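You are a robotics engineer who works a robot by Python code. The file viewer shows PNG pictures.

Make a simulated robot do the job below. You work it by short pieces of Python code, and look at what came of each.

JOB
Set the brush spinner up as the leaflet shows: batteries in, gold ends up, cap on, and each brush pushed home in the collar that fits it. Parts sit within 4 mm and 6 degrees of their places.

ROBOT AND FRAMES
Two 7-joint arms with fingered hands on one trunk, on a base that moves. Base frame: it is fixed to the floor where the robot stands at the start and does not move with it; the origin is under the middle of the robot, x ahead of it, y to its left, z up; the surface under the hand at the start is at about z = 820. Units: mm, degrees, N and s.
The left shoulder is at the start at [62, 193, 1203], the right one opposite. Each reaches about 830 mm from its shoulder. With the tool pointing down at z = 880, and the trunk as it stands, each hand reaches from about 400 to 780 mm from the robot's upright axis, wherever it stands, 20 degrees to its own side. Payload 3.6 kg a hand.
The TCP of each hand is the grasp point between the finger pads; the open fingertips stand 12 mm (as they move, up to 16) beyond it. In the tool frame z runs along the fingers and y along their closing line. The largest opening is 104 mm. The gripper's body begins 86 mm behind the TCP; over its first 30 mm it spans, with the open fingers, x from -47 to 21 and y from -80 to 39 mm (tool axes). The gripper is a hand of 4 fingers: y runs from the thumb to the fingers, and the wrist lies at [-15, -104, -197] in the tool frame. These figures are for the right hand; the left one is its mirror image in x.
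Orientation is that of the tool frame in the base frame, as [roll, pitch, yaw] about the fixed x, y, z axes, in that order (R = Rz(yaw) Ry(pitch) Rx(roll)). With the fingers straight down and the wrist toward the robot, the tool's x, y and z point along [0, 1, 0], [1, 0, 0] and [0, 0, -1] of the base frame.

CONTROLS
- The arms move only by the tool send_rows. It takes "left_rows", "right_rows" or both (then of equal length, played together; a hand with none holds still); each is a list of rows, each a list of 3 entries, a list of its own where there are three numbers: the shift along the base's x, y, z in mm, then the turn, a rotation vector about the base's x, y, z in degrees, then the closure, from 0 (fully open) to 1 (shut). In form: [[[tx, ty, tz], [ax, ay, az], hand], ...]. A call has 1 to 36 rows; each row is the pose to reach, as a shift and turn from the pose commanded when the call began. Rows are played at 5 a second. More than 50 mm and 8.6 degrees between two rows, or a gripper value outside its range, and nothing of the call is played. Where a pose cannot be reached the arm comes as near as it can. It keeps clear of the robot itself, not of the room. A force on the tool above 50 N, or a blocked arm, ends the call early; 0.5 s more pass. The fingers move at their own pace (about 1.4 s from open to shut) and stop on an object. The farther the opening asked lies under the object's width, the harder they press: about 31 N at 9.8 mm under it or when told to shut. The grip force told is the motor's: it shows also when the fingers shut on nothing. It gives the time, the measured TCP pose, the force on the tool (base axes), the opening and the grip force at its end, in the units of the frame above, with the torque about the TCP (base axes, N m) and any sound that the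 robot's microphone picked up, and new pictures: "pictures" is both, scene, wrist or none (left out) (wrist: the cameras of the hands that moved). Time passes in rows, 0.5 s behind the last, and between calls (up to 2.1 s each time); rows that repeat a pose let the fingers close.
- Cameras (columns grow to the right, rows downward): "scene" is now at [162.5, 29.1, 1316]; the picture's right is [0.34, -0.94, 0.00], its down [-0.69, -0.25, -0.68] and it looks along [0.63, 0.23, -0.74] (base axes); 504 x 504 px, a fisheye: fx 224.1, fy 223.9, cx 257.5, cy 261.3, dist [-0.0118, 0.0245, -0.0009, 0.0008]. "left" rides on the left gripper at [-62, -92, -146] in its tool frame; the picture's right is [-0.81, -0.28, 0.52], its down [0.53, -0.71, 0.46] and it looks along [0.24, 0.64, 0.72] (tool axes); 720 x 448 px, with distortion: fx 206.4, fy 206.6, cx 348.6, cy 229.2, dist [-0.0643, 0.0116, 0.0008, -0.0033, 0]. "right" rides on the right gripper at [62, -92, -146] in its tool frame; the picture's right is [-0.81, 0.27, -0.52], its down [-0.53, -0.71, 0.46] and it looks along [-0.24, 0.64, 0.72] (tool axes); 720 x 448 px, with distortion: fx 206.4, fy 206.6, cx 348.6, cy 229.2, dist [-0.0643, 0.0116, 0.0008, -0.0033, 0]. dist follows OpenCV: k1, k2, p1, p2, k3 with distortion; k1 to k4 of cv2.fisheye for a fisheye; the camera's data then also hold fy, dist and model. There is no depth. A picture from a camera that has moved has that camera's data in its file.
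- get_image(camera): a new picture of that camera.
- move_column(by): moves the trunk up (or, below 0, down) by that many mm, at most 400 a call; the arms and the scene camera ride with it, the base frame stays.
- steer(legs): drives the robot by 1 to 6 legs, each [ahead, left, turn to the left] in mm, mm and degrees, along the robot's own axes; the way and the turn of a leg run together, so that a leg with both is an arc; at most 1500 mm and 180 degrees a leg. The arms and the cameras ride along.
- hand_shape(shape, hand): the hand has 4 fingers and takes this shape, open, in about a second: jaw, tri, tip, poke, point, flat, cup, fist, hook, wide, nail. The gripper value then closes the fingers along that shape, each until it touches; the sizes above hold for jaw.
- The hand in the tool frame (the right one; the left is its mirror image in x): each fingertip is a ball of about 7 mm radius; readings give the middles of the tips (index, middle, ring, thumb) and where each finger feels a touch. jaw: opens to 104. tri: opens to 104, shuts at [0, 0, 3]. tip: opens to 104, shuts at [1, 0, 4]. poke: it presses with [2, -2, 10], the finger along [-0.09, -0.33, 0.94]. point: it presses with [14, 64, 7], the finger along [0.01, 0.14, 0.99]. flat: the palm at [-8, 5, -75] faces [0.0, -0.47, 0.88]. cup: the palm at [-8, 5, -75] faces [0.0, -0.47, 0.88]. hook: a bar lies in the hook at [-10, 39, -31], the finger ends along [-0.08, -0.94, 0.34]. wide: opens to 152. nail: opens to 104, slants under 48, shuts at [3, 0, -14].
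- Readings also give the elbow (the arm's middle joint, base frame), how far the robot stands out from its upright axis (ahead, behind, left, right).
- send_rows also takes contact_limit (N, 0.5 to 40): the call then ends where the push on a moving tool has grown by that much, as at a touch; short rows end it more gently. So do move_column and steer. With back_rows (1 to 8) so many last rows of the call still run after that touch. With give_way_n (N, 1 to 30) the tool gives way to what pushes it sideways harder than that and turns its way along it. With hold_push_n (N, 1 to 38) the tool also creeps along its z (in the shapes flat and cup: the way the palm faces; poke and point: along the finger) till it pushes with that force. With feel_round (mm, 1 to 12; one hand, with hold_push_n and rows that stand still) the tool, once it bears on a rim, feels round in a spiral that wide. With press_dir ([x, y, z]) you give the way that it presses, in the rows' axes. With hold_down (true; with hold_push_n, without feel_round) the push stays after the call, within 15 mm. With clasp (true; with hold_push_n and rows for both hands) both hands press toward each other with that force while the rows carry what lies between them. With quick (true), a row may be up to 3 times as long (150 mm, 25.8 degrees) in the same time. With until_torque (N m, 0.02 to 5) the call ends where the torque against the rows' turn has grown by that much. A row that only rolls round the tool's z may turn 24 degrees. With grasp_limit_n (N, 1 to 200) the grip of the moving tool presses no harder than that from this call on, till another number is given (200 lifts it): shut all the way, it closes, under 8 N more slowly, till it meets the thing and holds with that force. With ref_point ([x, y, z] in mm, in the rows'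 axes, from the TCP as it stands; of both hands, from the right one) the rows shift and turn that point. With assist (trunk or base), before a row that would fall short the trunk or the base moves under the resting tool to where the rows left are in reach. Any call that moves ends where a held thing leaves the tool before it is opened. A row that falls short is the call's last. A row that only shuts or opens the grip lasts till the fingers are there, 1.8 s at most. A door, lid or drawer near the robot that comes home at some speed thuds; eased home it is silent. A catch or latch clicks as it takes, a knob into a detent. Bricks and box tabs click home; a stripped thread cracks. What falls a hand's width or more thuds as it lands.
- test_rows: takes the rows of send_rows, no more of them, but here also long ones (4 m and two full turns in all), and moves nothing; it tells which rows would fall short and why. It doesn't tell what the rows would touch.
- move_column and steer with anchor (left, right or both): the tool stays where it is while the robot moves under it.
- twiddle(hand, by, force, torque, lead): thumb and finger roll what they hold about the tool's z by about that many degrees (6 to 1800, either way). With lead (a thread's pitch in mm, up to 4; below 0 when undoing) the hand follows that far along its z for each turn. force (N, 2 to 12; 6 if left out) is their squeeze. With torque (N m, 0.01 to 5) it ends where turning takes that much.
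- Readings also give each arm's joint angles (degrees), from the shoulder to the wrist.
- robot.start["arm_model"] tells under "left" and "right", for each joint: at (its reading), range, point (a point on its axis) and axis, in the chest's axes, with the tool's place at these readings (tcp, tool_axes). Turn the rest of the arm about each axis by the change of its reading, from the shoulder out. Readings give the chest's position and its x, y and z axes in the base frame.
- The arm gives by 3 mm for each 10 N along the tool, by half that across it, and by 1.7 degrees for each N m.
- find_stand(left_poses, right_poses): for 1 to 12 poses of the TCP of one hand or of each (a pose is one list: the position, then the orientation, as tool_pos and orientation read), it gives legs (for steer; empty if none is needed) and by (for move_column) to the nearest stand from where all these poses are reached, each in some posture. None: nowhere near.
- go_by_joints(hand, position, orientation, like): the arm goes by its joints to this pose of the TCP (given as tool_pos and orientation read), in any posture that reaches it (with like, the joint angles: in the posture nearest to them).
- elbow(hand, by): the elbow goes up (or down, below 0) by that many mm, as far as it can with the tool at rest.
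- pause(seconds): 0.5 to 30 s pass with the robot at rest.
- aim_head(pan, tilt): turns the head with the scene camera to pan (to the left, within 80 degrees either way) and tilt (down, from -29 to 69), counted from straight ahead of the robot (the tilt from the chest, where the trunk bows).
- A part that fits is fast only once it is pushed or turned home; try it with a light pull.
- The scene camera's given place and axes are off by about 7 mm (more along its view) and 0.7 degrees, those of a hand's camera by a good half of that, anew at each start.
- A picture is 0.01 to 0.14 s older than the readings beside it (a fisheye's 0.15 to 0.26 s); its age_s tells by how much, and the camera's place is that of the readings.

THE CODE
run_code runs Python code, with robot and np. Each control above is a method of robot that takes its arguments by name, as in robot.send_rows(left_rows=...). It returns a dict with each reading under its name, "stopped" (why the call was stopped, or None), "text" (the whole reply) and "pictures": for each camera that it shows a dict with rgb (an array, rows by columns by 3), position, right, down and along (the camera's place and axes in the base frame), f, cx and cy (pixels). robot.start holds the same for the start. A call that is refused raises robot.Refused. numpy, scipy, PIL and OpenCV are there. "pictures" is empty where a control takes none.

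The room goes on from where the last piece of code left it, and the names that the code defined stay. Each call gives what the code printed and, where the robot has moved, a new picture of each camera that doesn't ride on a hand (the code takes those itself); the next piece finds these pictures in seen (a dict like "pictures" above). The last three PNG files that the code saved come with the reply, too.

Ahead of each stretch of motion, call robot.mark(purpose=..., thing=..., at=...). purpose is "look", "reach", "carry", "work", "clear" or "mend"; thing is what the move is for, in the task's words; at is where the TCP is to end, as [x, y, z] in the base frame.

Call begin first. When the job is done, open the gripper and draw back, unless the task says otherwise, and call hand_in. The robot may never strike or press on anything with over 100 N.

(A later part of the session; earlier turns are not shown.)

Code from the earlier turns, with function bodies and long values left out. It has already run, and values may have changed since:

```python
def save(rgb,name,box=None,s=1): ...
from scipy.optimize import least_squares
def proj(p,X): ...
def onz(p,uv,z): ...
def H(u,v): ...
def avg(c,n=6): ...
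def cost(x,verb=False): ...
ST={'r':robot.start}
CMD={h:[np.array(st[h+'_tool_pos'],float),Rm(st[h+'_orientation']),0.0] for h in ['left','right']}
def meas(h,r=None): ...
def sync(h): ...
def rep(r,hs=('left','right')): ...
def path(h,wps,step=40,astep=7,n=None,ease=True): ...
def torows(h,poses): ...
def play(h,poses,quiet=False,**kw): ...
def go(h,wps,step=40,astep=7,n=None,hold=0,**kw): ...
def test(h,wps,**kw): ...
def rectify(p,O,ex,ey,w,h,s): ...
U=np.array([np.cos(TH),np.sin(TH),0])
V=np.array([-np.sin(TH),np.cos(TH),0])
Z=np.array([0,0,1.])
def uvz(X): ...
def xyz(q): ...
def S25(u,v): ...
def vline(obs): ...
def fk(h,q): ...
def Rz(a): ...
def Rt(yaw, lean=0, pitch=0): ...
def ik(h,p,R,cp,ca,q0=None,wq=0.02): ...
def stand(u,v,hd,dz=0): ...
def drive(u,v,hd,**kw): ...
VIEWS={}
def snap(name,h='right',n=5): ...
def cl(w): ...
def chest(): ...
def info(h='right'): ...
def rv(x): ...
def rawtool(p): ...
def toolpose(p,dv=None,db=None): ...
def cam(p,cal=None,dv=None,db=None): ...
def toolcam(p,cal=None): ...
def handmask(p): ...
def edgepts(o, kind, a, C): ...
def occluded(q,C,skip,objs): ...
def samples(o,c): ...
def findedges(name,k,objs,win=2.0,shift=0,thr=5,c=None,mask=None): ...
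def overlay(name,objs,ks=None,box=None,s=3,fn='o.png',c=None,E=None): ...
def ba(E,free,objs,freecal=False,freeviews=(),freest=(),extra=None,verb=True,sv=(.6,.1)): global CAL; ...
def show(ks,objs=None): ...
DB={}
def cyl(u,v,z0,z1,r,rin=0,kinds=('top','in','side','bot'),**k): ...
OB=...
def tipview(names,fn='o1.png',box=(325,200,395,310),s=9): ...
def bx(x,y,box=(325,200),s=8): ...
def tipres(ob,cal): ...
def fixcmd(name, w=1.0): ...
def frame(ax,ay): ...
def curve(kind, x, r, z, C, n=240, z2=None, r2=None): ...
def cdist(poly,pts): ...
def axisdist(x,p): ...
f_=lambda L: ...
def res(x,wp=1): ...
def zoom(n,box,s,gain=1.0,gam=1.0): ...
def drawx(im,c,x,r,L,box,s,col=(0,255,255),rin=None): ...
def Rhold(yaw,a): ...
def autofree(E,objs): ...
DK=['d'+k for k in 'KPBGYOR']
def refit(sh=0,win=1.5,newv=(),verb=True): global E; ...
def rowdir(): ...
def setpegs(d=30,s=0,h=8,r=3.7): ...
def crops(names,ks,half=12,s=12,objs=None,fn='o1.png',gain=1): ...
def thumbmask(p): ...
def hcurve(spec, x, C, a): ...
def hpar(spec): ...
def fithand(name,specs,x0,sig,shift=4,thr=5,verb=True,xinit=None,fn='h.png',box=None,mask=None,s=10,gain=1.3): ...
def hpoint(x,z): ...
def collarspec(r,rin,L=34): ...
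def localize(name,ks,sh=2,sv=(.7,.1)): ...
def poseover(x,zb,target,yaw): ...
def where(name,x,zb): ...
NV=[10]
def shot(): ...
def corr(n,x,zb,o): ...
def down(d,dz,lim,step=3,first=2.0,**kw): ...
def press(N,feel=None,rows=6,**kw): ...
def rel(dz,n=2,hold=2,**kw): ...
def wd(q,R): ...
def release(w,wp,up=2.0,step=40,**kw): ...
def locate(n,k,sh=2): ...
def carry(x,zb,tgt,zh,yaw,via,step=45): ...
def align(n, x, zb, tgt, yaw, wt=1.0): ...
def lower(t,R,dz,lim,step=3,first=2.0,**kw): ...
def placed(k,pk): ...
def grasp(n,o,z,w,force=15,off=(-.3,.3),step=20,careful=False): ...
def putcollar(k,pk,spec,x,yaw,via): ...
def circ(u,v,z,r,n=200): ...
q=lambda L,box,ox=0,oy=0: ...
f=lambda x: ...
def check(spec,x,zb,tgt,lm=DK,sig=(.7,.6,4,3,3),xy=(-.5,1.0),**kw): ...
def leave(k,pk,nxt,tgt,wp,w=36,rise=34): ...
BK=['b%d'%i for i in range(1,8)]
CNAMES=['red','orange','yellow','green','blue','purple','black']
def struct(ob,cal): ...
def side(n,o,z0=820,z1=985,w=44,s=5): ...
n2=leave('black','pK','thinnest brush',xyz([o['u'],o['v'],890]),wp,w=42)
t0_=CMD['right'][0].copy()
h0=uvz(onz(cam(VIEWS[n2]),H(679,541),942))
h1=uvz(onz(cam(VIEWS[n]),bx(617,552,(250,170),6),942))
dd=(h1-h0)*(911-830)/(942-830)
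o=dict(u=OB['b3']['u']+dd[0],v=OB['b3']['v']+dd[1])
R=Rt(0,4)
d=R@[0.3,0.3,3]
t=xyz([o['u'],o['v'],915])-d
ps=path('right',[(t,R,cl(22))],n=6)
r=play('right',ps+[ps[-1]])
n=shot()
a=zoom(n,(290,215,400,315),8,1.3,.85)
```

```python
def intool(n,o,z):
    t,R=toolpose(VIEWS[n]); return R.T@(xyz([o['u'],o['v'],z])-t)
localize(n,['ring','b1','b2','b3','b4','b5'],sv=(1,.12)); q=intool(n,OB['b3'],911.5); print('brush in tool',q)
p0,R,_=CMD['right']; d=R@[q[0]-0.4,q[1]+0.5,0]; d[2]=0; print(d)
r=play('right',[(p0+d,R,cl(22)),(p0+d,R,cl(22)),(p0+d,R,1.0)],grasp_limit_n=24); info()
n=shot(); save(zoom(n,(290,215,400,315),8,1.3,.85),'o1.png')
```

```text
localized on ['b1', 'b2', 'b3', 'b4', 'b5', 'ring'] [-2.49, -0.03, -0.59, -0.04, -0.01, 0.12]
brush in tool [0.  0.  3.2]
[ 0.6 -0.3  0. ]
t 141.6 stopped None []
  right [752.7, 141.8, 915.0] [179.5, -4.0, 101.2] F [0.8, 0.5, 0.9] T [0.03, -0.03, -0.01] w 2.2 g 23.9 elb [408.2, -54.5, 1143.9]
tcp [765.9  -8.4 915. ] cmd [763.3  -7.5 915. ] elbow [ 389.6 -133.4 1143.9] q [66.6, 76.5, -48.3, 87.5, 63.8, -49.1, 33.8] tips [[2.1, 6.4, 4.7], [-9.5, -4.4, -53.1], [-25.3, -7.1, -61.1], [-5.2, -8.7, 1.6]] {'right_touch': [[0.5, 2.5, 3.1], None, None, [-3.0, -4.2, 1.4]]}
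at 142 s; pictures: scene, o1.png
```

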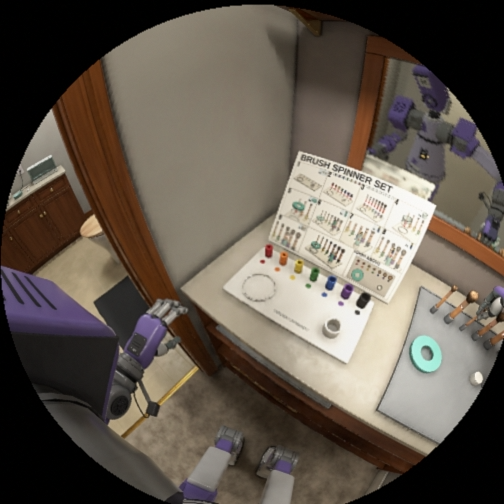

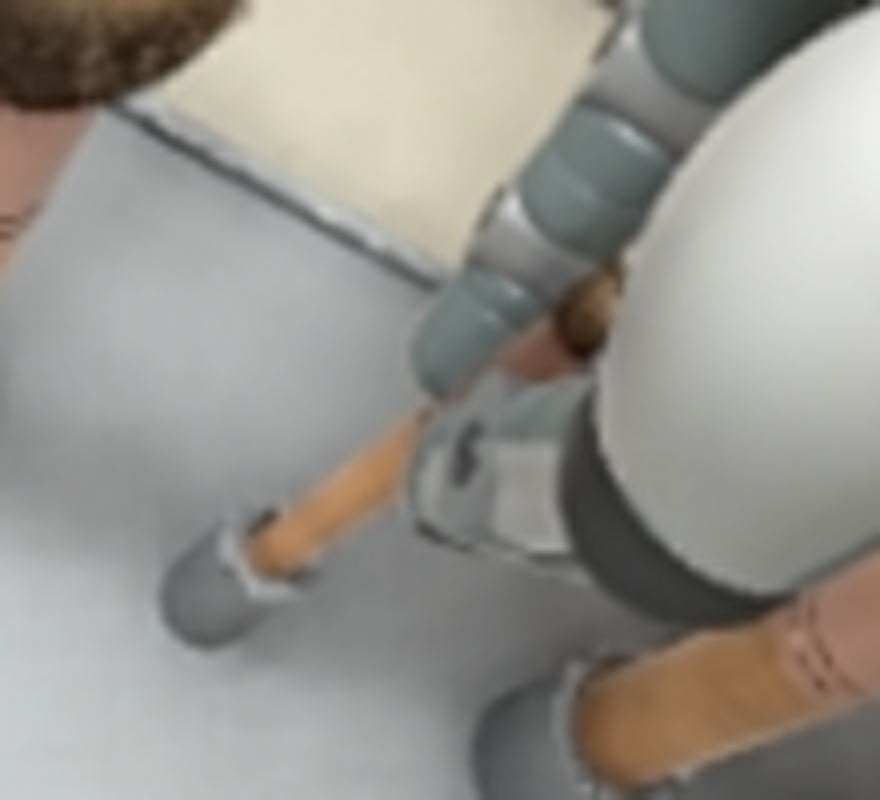

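```python
tg=OB['red']; robot.mark(purpose='carry',thing='thinnest brush',at=list(xyz([tg['u'],tg['v'],930])))
t0_=CMD['right'][0].copy()
r=go('right',[(t0_+Z*34,None,None),(t0_+Z*60-U*25,None,None)],step=14); info()
n=shot(); save(zoom(n,(290,215,400,315),8,1.3,.85),'o1.png')
```

```text
t 143.5 stopped stopped in row 7 (right hand): the held thing left the tool; the commanded pose is now the measured one []
  right [733.2, 137.4, 972.5] [179.5, -4.0, 101.1] F [-0.9, -0.7, 0.0] T [-0.03, 0.0, 0.01] w 2.2 g 15.4 elb [392.6, -72.3, 1174.3]
tcp [745.9  -8.9 972.5] cmd [745.9  -8.9 972.5] elbow [ 370.8 -147.8 1174.3] q [68.5, 82.8, -45.1, 95.5, 67.6, -55.1, 35.5] tips [[2.2, 5.5, 3.0], [-8.8, -2.2, -59.3], [-25.3, -4.1, -65.8], [4.7, -3.8, 1.5]] {}
at 144 s; pictures: scene, o1.png
```

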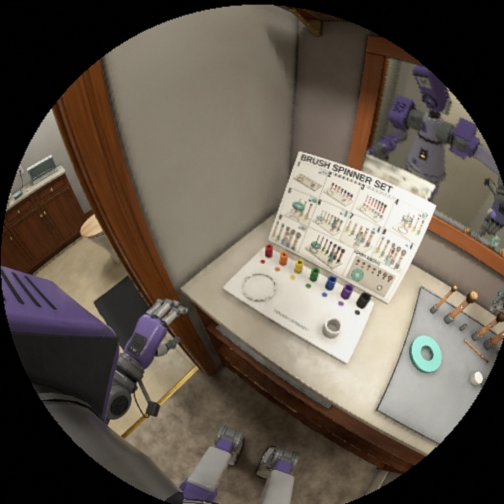

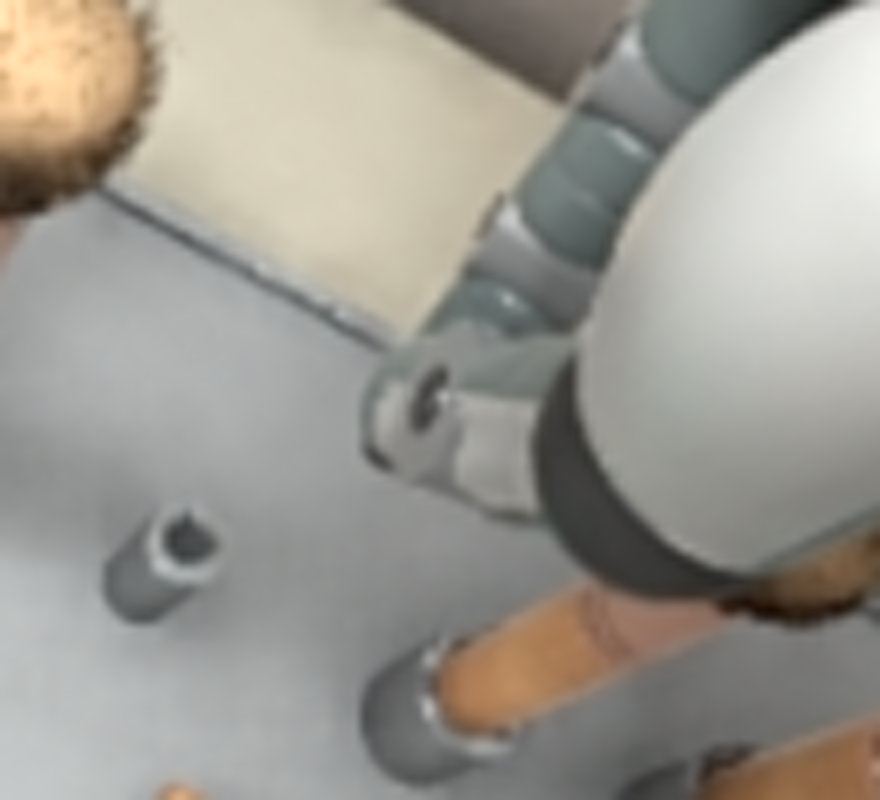

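```python
r=robot.pause(seconds=1); ST['r']=r
n=shot(); _=overlay(n,OB,['cap','body','b2','b4','b5','ring'],s=2,fn='o1.png'); sc=avg('scene',6); save(sc['rgb'],'s.png',(400,280,504,410),9)
print(r['text'][-300:])
```

```text
6, -72.3, 1174.3]
trunk travel left (down, up): [-435.0, 102.0]
robot x, y, heading: [49.0, 306.8, 28.9]
stands out: [557.0, 260.0, 351.0, 581.0]
chest position: [86.6, 330.0, 1211.7]
chest axes: [[0.7923, 0.44, -0.4227], [-0.4855, 0.8742, 0.0], [0.3696, 0.2052, 0.9063]]
head pan, tilt: [20.1, 47.5]
at 145 s; pictures: scene, o1.png, s.png
```

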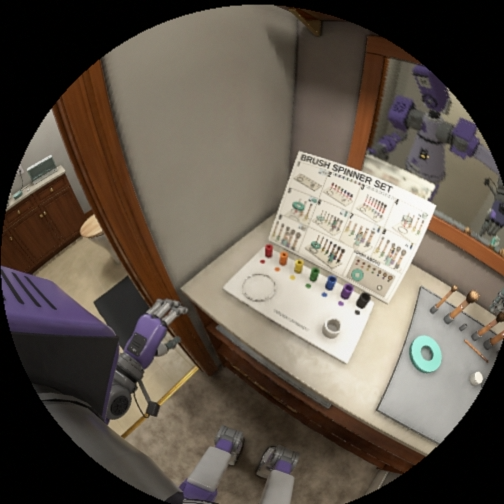

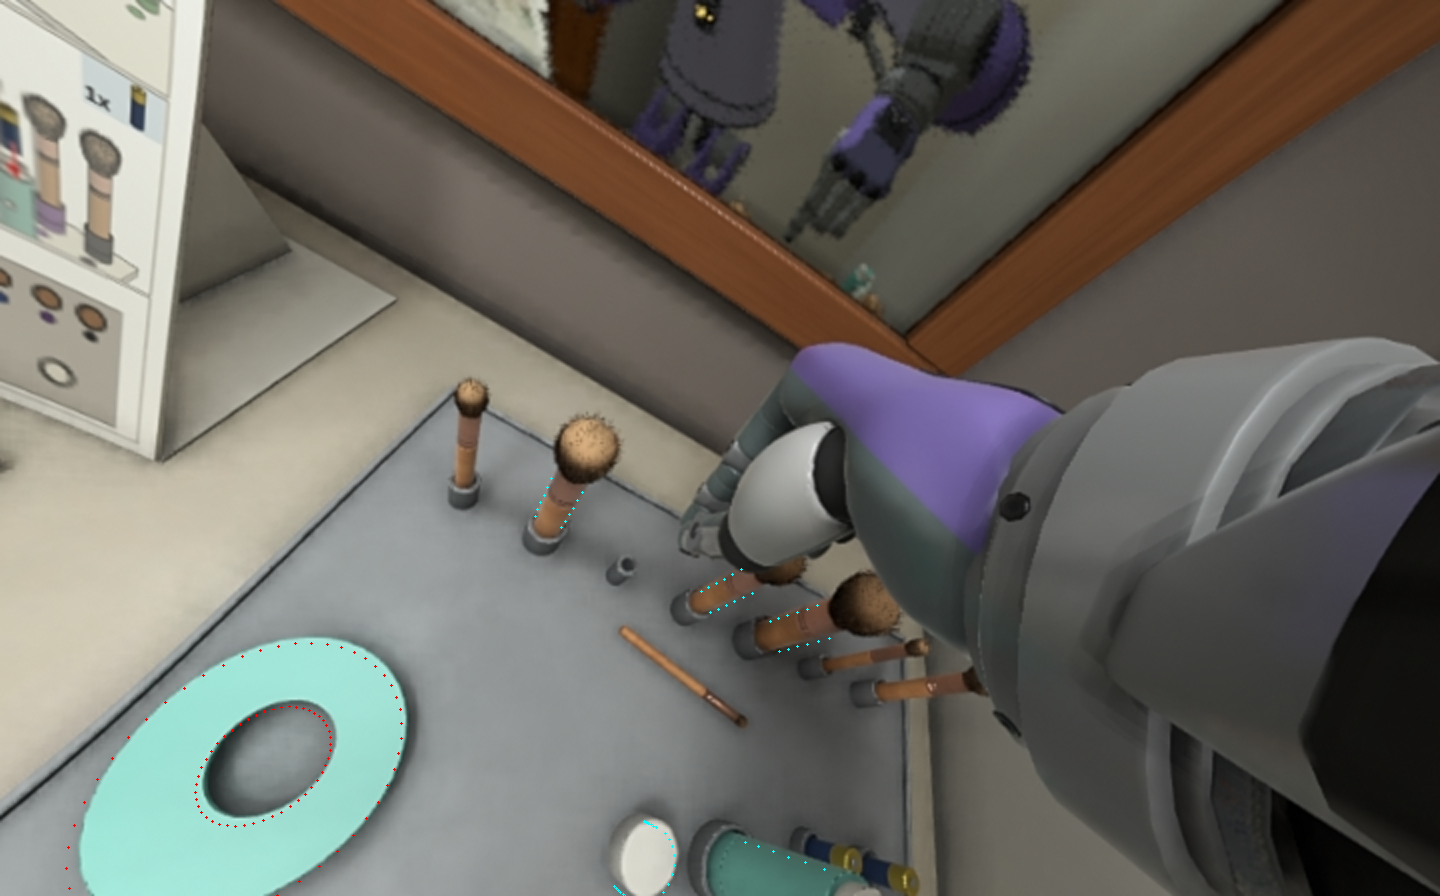

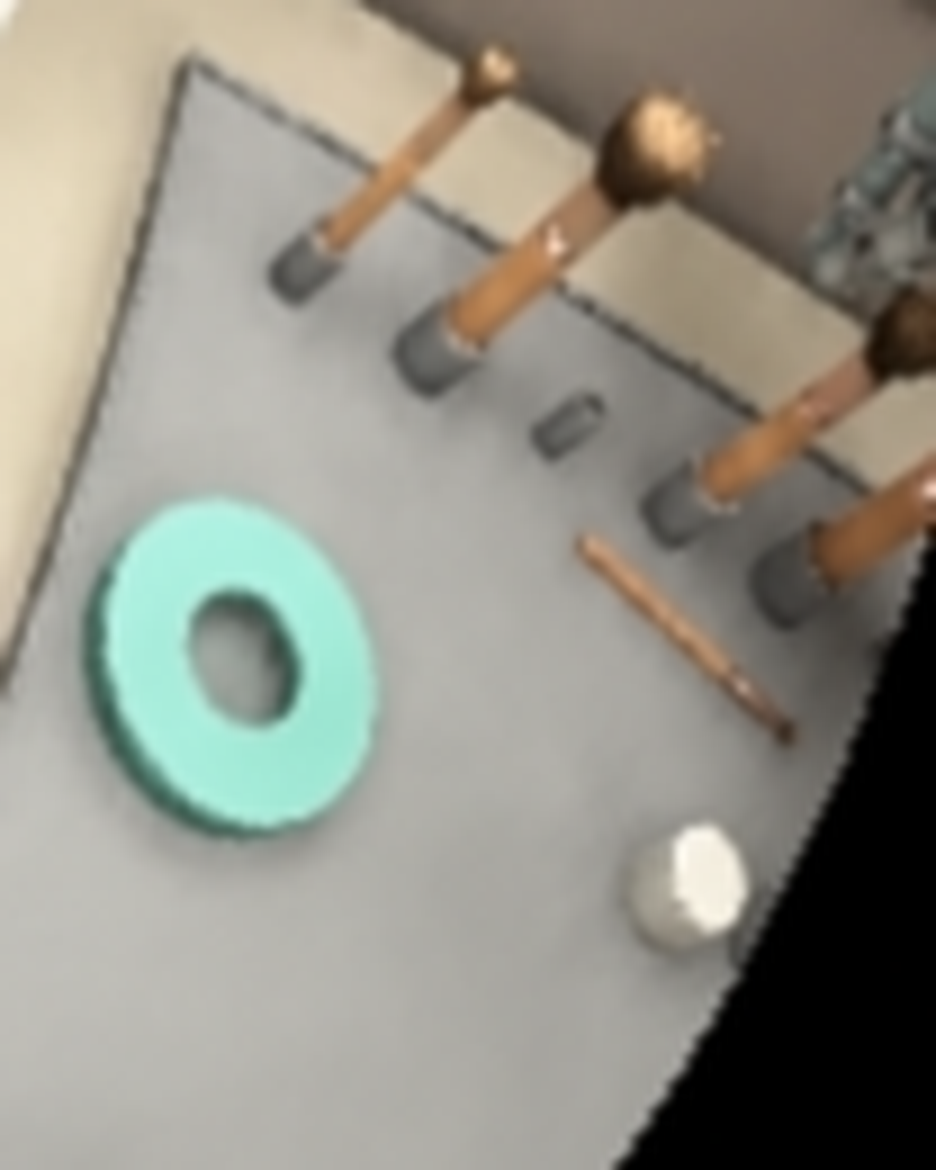

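```python
localize(n,['ring','b1','b2','b4','b5','cap'],sh=3,sv=(1.5,.12)); fixcmd(n)
print('lying brush',uvz(onz(cam(VIEWS[n]),H(622,629),833.3)),uvz(onz(cam(VIEWS[n]),H(745,724),833.8)))
OB['b3']['kinds']=(); OB['b3'].update(z0=830,z1=831); OB['h3'].update(z0=830,z1=831)
o=OB['b1']; robot.mark(purpose='reach',thing='brush for the yellow collar',at=list(xyz([o['u'],o['v'],900])))
r=robot.hand_shape(shape='tri',hand='right'); ST['r']=r; CMD['right'][2]=0.
r=go('right',[(xyz([748,40,1000]),Rt(3,0),cl(60)),(xyz([o['u']-2,o['v']-8,992]),Rt(5,-4),cl(38)),(xyz([o['u'],o['v'],965]),Rt(5,-4),cl(34))],step=30); info()
n=shot(); localize(n,['ring','b1','b2','b4','b5']+DK,sh=3,sv=(1.2,.12)); _=overlay(n,OB,s=2,fn='o1.png')
```

```text
localized on ['b1', 'b2', 'b5', 'cap', 'ring'] [-2.79, 0.02, -0.89, -0.04, 0.05, 0.08]
offset [-3.4  1.3 -0.3] [-0.05, 0.17, 0.11]
lying brush [729.8 -25.5 833.3] [ 705.6 -136.1  833.8]
t 147.4 stopped None []
  right [729.5, 260.8, 965.4] [179.9, 4.3, 106.3] F [-0.1, -0.5, 0.1] T [0.02, 0.0, 0.03] w 33.5 g 0.1 elb [450.3, 5.4, 1119.3]
tcp [766.5 112.8 965.4] cmd [763.  113.6 965. ] elbow [ 442.6  -82.9 1119.3] q [77.5, 61.6, -47.0, 97.6, 47.1, -74.7, 40.5] tips [[8.9, 23.1, 3.9], [-9.4, 23.0, 2.3], [-24.8, -7.8, -55.7], [-0.5, -23.9, 2.4]] {}
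localized on ['b1', 'b2', 'b4', 'b5', 'ring'] [-2.93, 0.01, 0.14, -0.03, 0.09, 0.14]
at 147 s; pictures: scene, o1.png
```

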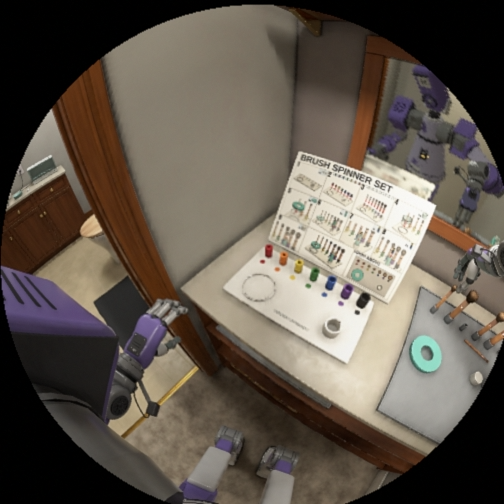

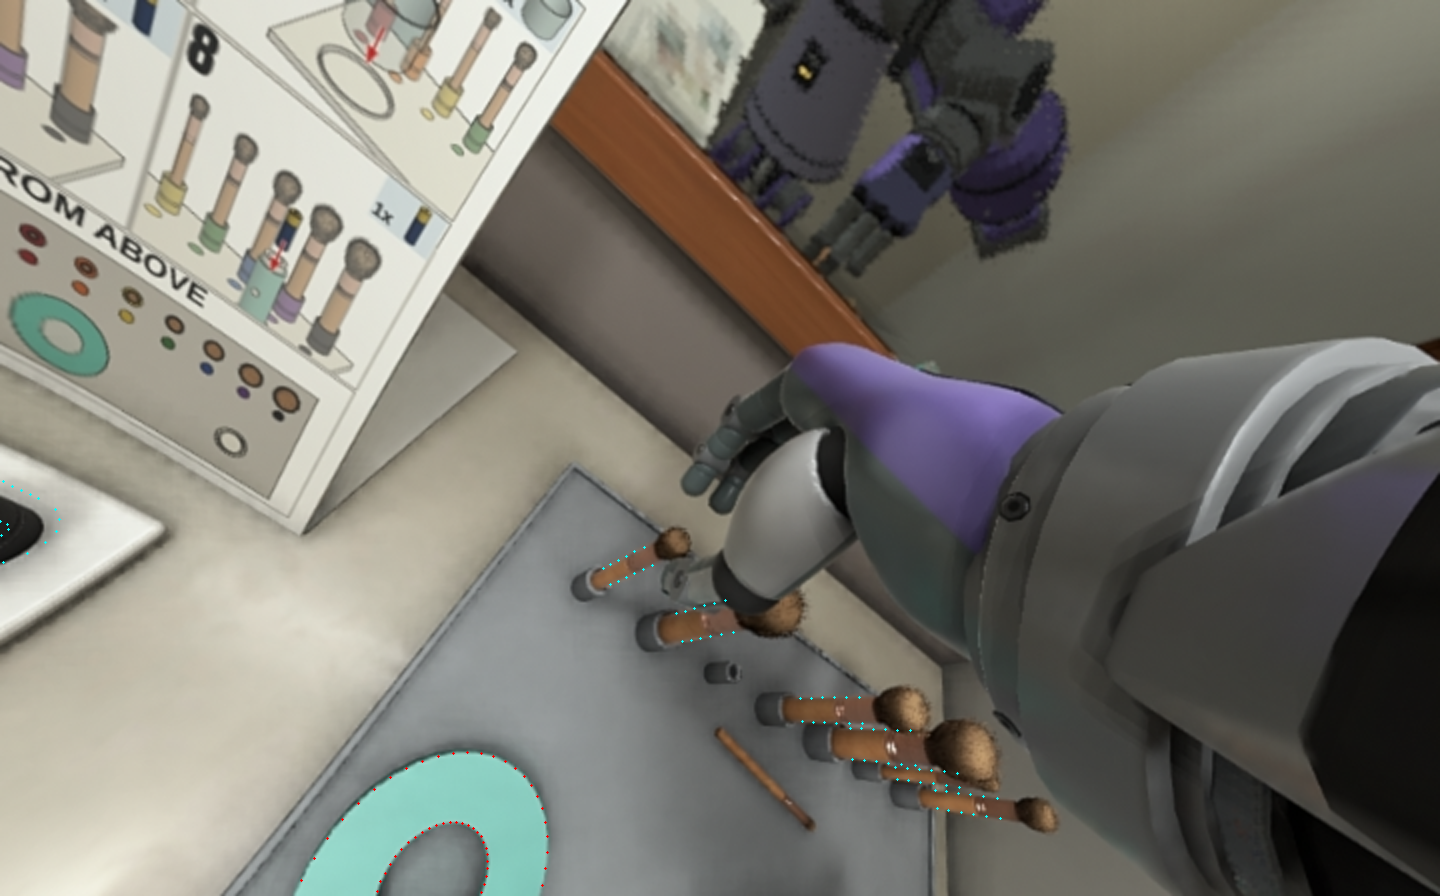

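```python
STID=[3]; DB[3]=np.array([-2.8,0,0.05])
def shot():
    NV[0]+=1; n='R%d'%NV[0]; p=snap(n); p['st']=STID[0]; return n
def localize(name,ks,sh=2.5,sv=(1.1,.1),verb=True):
    for s_ in (sh,0):
        E_=[e for k in ks if OB[k]['kinds'] for e in findedges(name,k,OB,1.5,s_)]
        ba(E_,{},OB,False,(name,),verb=False,sv=sv)
    if verb: print('localized on',len(set(e[1] for e in E_)),np.round(VIEWS[name]['dv'],2).tolist())
def sync(h):
    t,R=meas(h)
    if h=='right': t=t+np.r_[DB[STID[0]][:2],0]
    CMD[h][0],CMD[h][1]=t,R
VIEWS[n]['st']=3; VIEWS[n]['dv']=np.zeros(6); MAT=['ring','cap','body','neck','bat1','bat2','bowl']+BK
localize(n,MAT)
r=grasp(n,o,900.5,0,force=16,off=(-.3,.8),step=15)
n=shot(); localize(n,MAT); print(intool(n,o,897)); save(np.hstack([zoom(n,(290,215,400,315),8,1.3,.85),overlay(n,OB,['b1'],(290,215,400,315),8,None)]),'o1.png')
```

```text
localized on 7 [-0.35, -0.55, 0.1, -0.03, 0.02, 0.13]
offset [0.8 0.4 1.4] [-0.27, -0.16, 0.1]
t 150.7 stopped None []
  right [725.4, 259.9, 898.2] [179.8, 4.2, 106.3] F [-0.1, 0.8, -0.1] T [-0.01, 0.02, 0.0] w 2.3 g 11.1 elb [441.2, 7.4, 1097.0]
tcp [762.3 112.7 898.2] cmd [762.1 114.1 900.5] elbow [ 434.1  -79.2 1097. ] q [71.3, 61.0, -50.6, 95.3, 42.3, -66.0, 44.1] tips [[8.4, 9.1, 3.8], [-8.5, 0.5, 1.7], [-24.3, -6.2, -56.7], [-0.5, -7.7, 2.4]] {'right_touch': [[5.1, 6.1, 3.6], [-4.1, 2.5, 0.2], None, [0.7, -3.8, 2.2]]}
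localized on 6 [0.32, -0.68, 0.3, -0.02, 0.01, 0.14]
[0.2 2.5 2.1]
at 151 s; pictures: scene, o1.png
```

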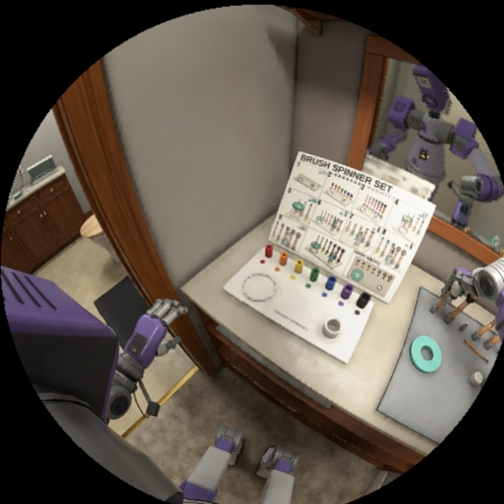

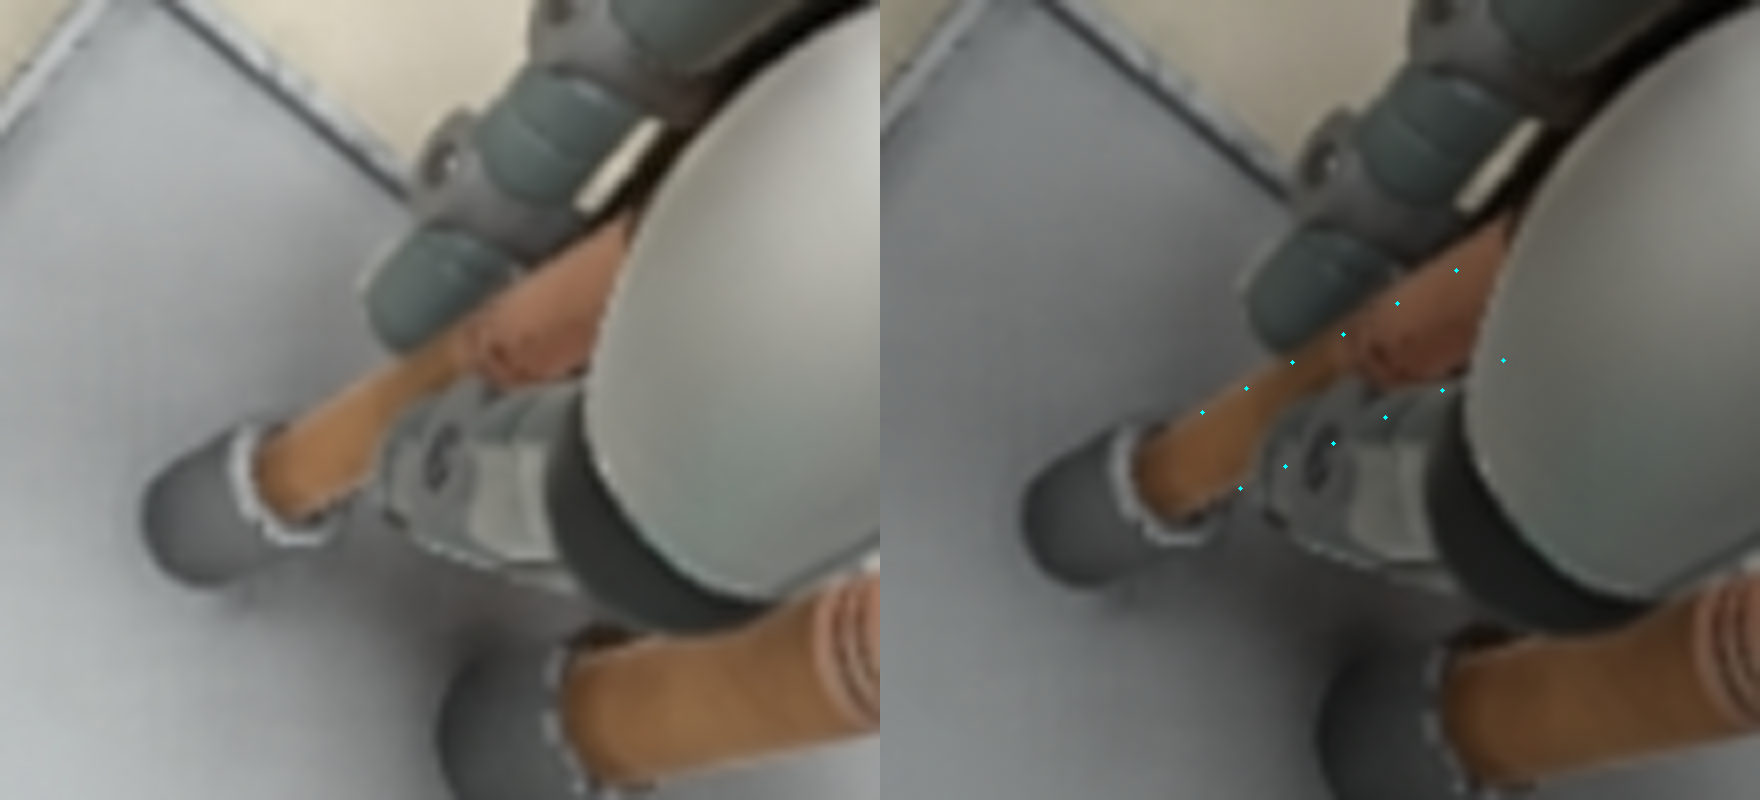

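```python
tg=OB['yellow']; robot.mark(purpose='carry',thing='brush for the yellow collar',at=list(xyz([tg['u'],tg['v'],915])))
t0_=CMD['right'][0].copy(); nprev=n
r=go('right',[(t0_+Z*34,None,None),(t0_+Z*52-U*22+V*8,None,None)],step=14); info()
n=shot(); save(np.hstack([zoom(nprev,(290,215,400,315),8,1.3,.85),zoom(n,(290,215,400,315),8,1.3,.85)]),'o1.png')
```

```text
t 152.6 stopped None []
  right [704.2, 263.8, 949.8] [179.8, 4.3, 106.3] F [0.9, -0.8, 0.1] T [-0.04, -0.04, 0.0] w 1.1 g 11.0 elb [440.3, -1.6, 1118.1]
tcp [742.2 120.7 949.8] cmd [740.1 122.1 952.5] elbow [ 431.5  -87.8 1118.1] q [74.1, 64.1, -47.9, 103.8, 45.5, -74.2, 45.8] tips [[8.9, 9.4, 4.3], [-9.0, 0.4, 2.3], [-24.5, -3.7, -66.4], [-1.1, -7.3, 3.0]] {'right_touch': [[4.8, 7.2, 4.0], [-3.9, 2.9, 1.2], None, [0.1, -1.6, 2.0]]}
at 153 s; pictures: scene, o1.png
```

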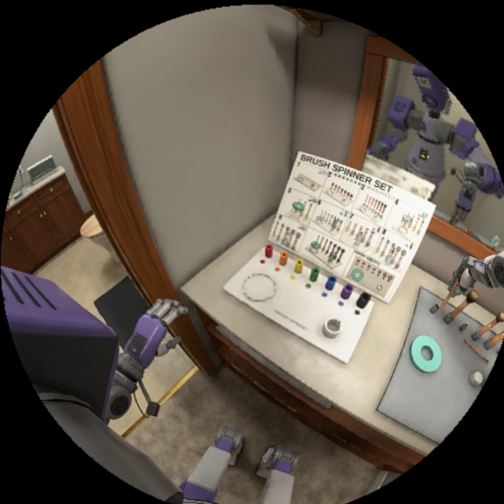

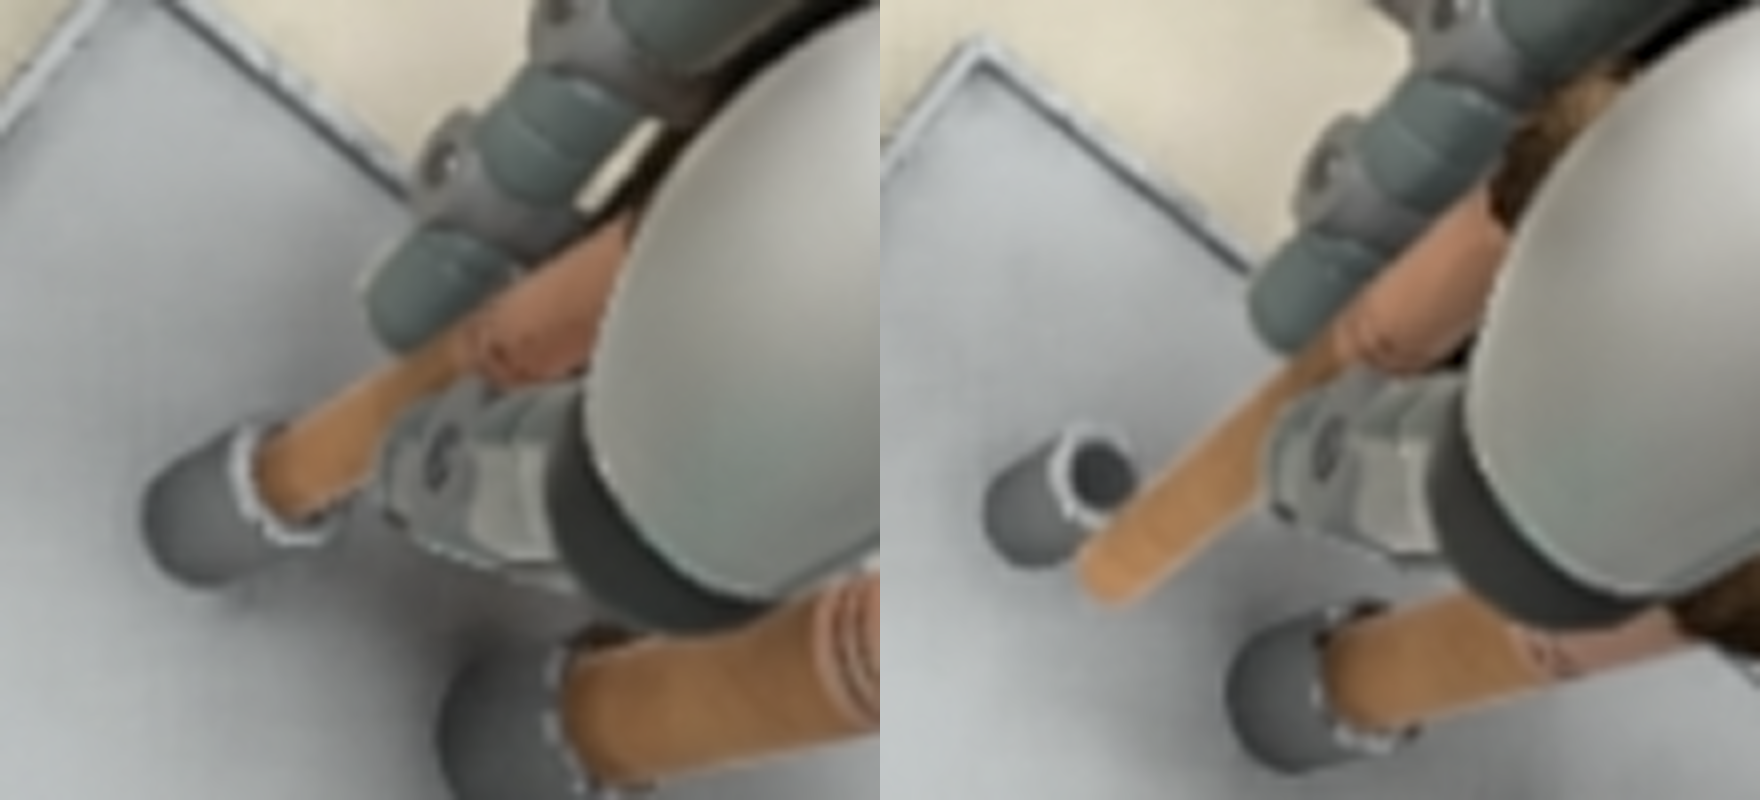

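```python
def brushspec(r,L=75): return [('l',r,-27,L-5),('r',r,-27,L-5),('near',r-.6,L-.6)]
def brushinit(n,uvtip,r,ztop,xy=(.5,2),L=75):
    c=toolcam(VIEWS[n])
    s=least_squares(lambda a:proj(c,hpoint([xy[0],xy[1],ztop,a[0],a[1]],L)[0])[0]-uvtip,[0,0]); return np.array([xy[0],xy[1],ztop,*s.x])
sp=brushspec(5.3); x0=brushinit(n,bx(1110-880,572,(290,215),8),5.3,-10.3); print(x0)
xh=fithand(n,sp,[.5,2,-10.3,x0[3],x0[4]],[1,.8,.7,8,8],shift=1.5,xinit=x0); print(hpoint(xh,75))
```

```text
[  0.5   2.  -10.3   3.9  -1.8]
in hand [1.46, 2.22, -10.27, 4.26, -2.94] sd [0.4 0.7 0.7 0.8 0.4] n 69 med 0.25
(array([-1.9, -2.6, 68. ]), array([-0.1, -0.1,  1. ]))
at 153 s; pictures: h.png
```

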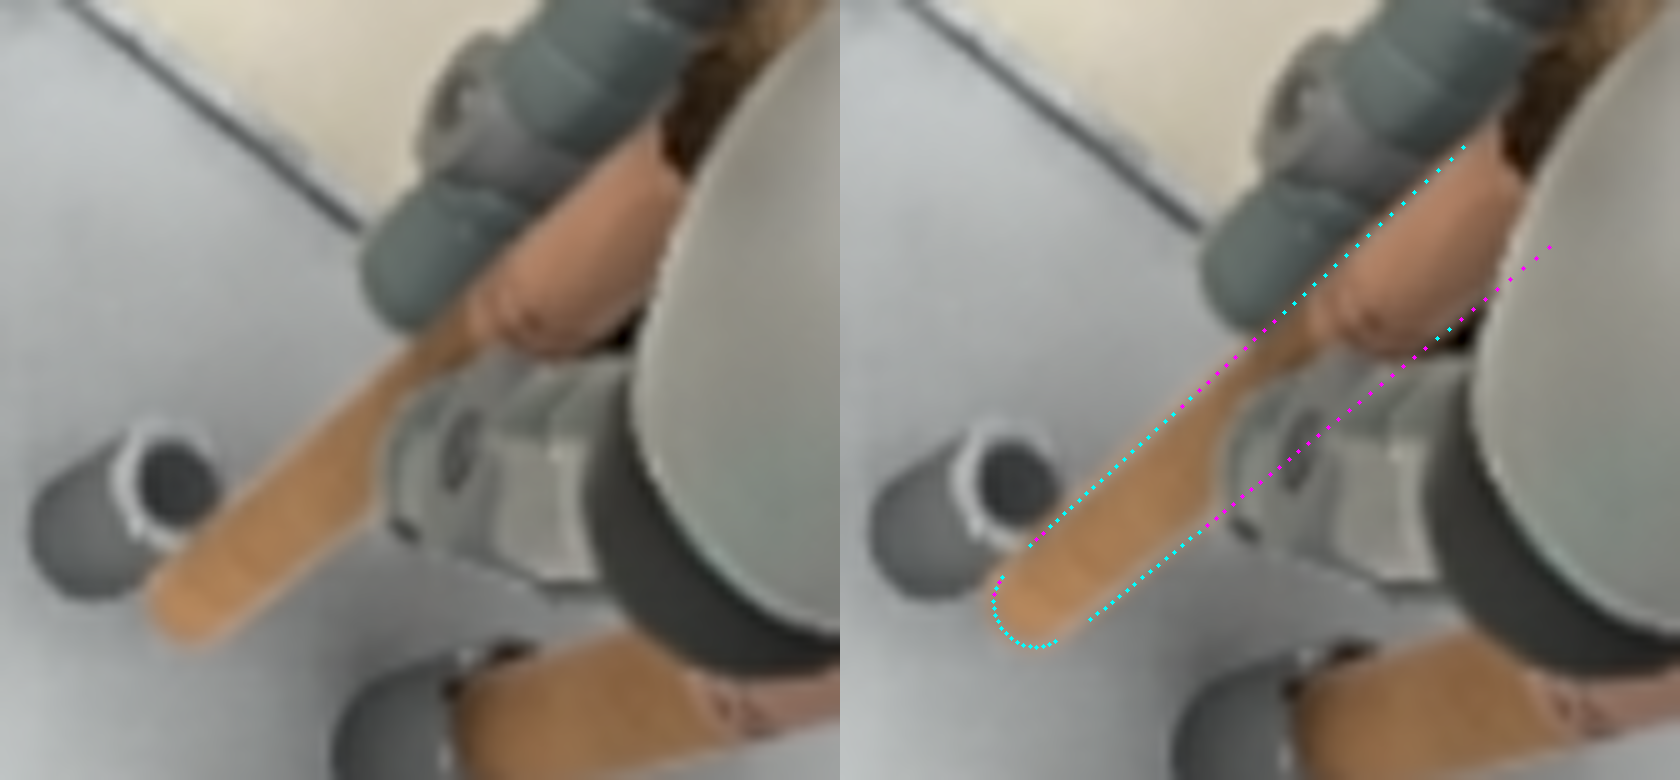

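```python
def carryb(x,L,tgt,zh,yaw,via,step=40):
    t,R=poseover(x,L,[tgt['u'],tgt['v'],zh],yaw); ax=hpoint(x,L)[1]
    wp=[(xyz(q),Rhold(y,ax),None) for q,y in via]+[(t+Z*14-V*25,R,None),(t,R,None)]
    tx=test('right',wp,step=step)
    if not tx.startswith('every'): print(tx); return None
    r=go('right',wp,step=step); info(); return r
for k in CNAMES: OB[k]['z1']=868.3
OB['b1'].update(kinds=(),z0=830,z1=831); OB['h1'].update(z0=830,z1=831)
r=carryb(xh,75,tg,879,35,[([690,200,965],14),([650,380,965],28)])
n=shot(); localize(n,DK+['sock']); xh=fithand(n,sp,[1,2,-10.3,xh[3],xh[4]],[1,.8,.7,8,8],shift=2,xinit=xh); print(where(n,xh,75),tg['u'],tg['v'])
_=overlay(n,OB,DK+CNAMES,box=(230,200,420,380),s=6,fn='o1.png')
Lx=snap('L11','left',6); save(Lx['rgb'],'l.png',(410,120,490,200),12)
```

```text
t 155.7 stopped None []
  right [523.6, 640.1, 944.2] [175.6, -3.4, 136.3] F [-0.6, 0.1, 0.9] T [0.02, 0.02, 0.0] w 0.5 g 10.8 elb [461.3, 255.9, 1065.1]
tcp [638.9 525.1 944.2] cmd [636.4 527.3 947. ] elbow [ 502.5  160.5 1065.1] q [85.5, 14.9, -64.0, 92.6, 32.0, -76.9, 49.7] tips [[9.1, 4.9, 3.1], [-10.5, -1.1, 1.7], [-24.5, -3.7, -66.4], [1.2, -1.7, 0.0]] {'right_touch': [[6.0, 8.1, -2.0], [-5.1, 8.3, -2.3], None, [1.7, 1.9, 0.3]]}
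localized on 6 [3.1, -0.87, 0.56, -0.02, -0.05, -0.0]
in hand [1.12, 2.05, -10.32, 1.39, -5.3] sd [0.4 0.8 0.7 0.8 0.4] n 42 med 0.29
(array([644. , 527.4, 877.5]), array([ 0.1,  0. , -1. ])) 637.4943276416981 530.0817654201273
at 156 s; pictures: scene, h.png, o1.png, l.png
```

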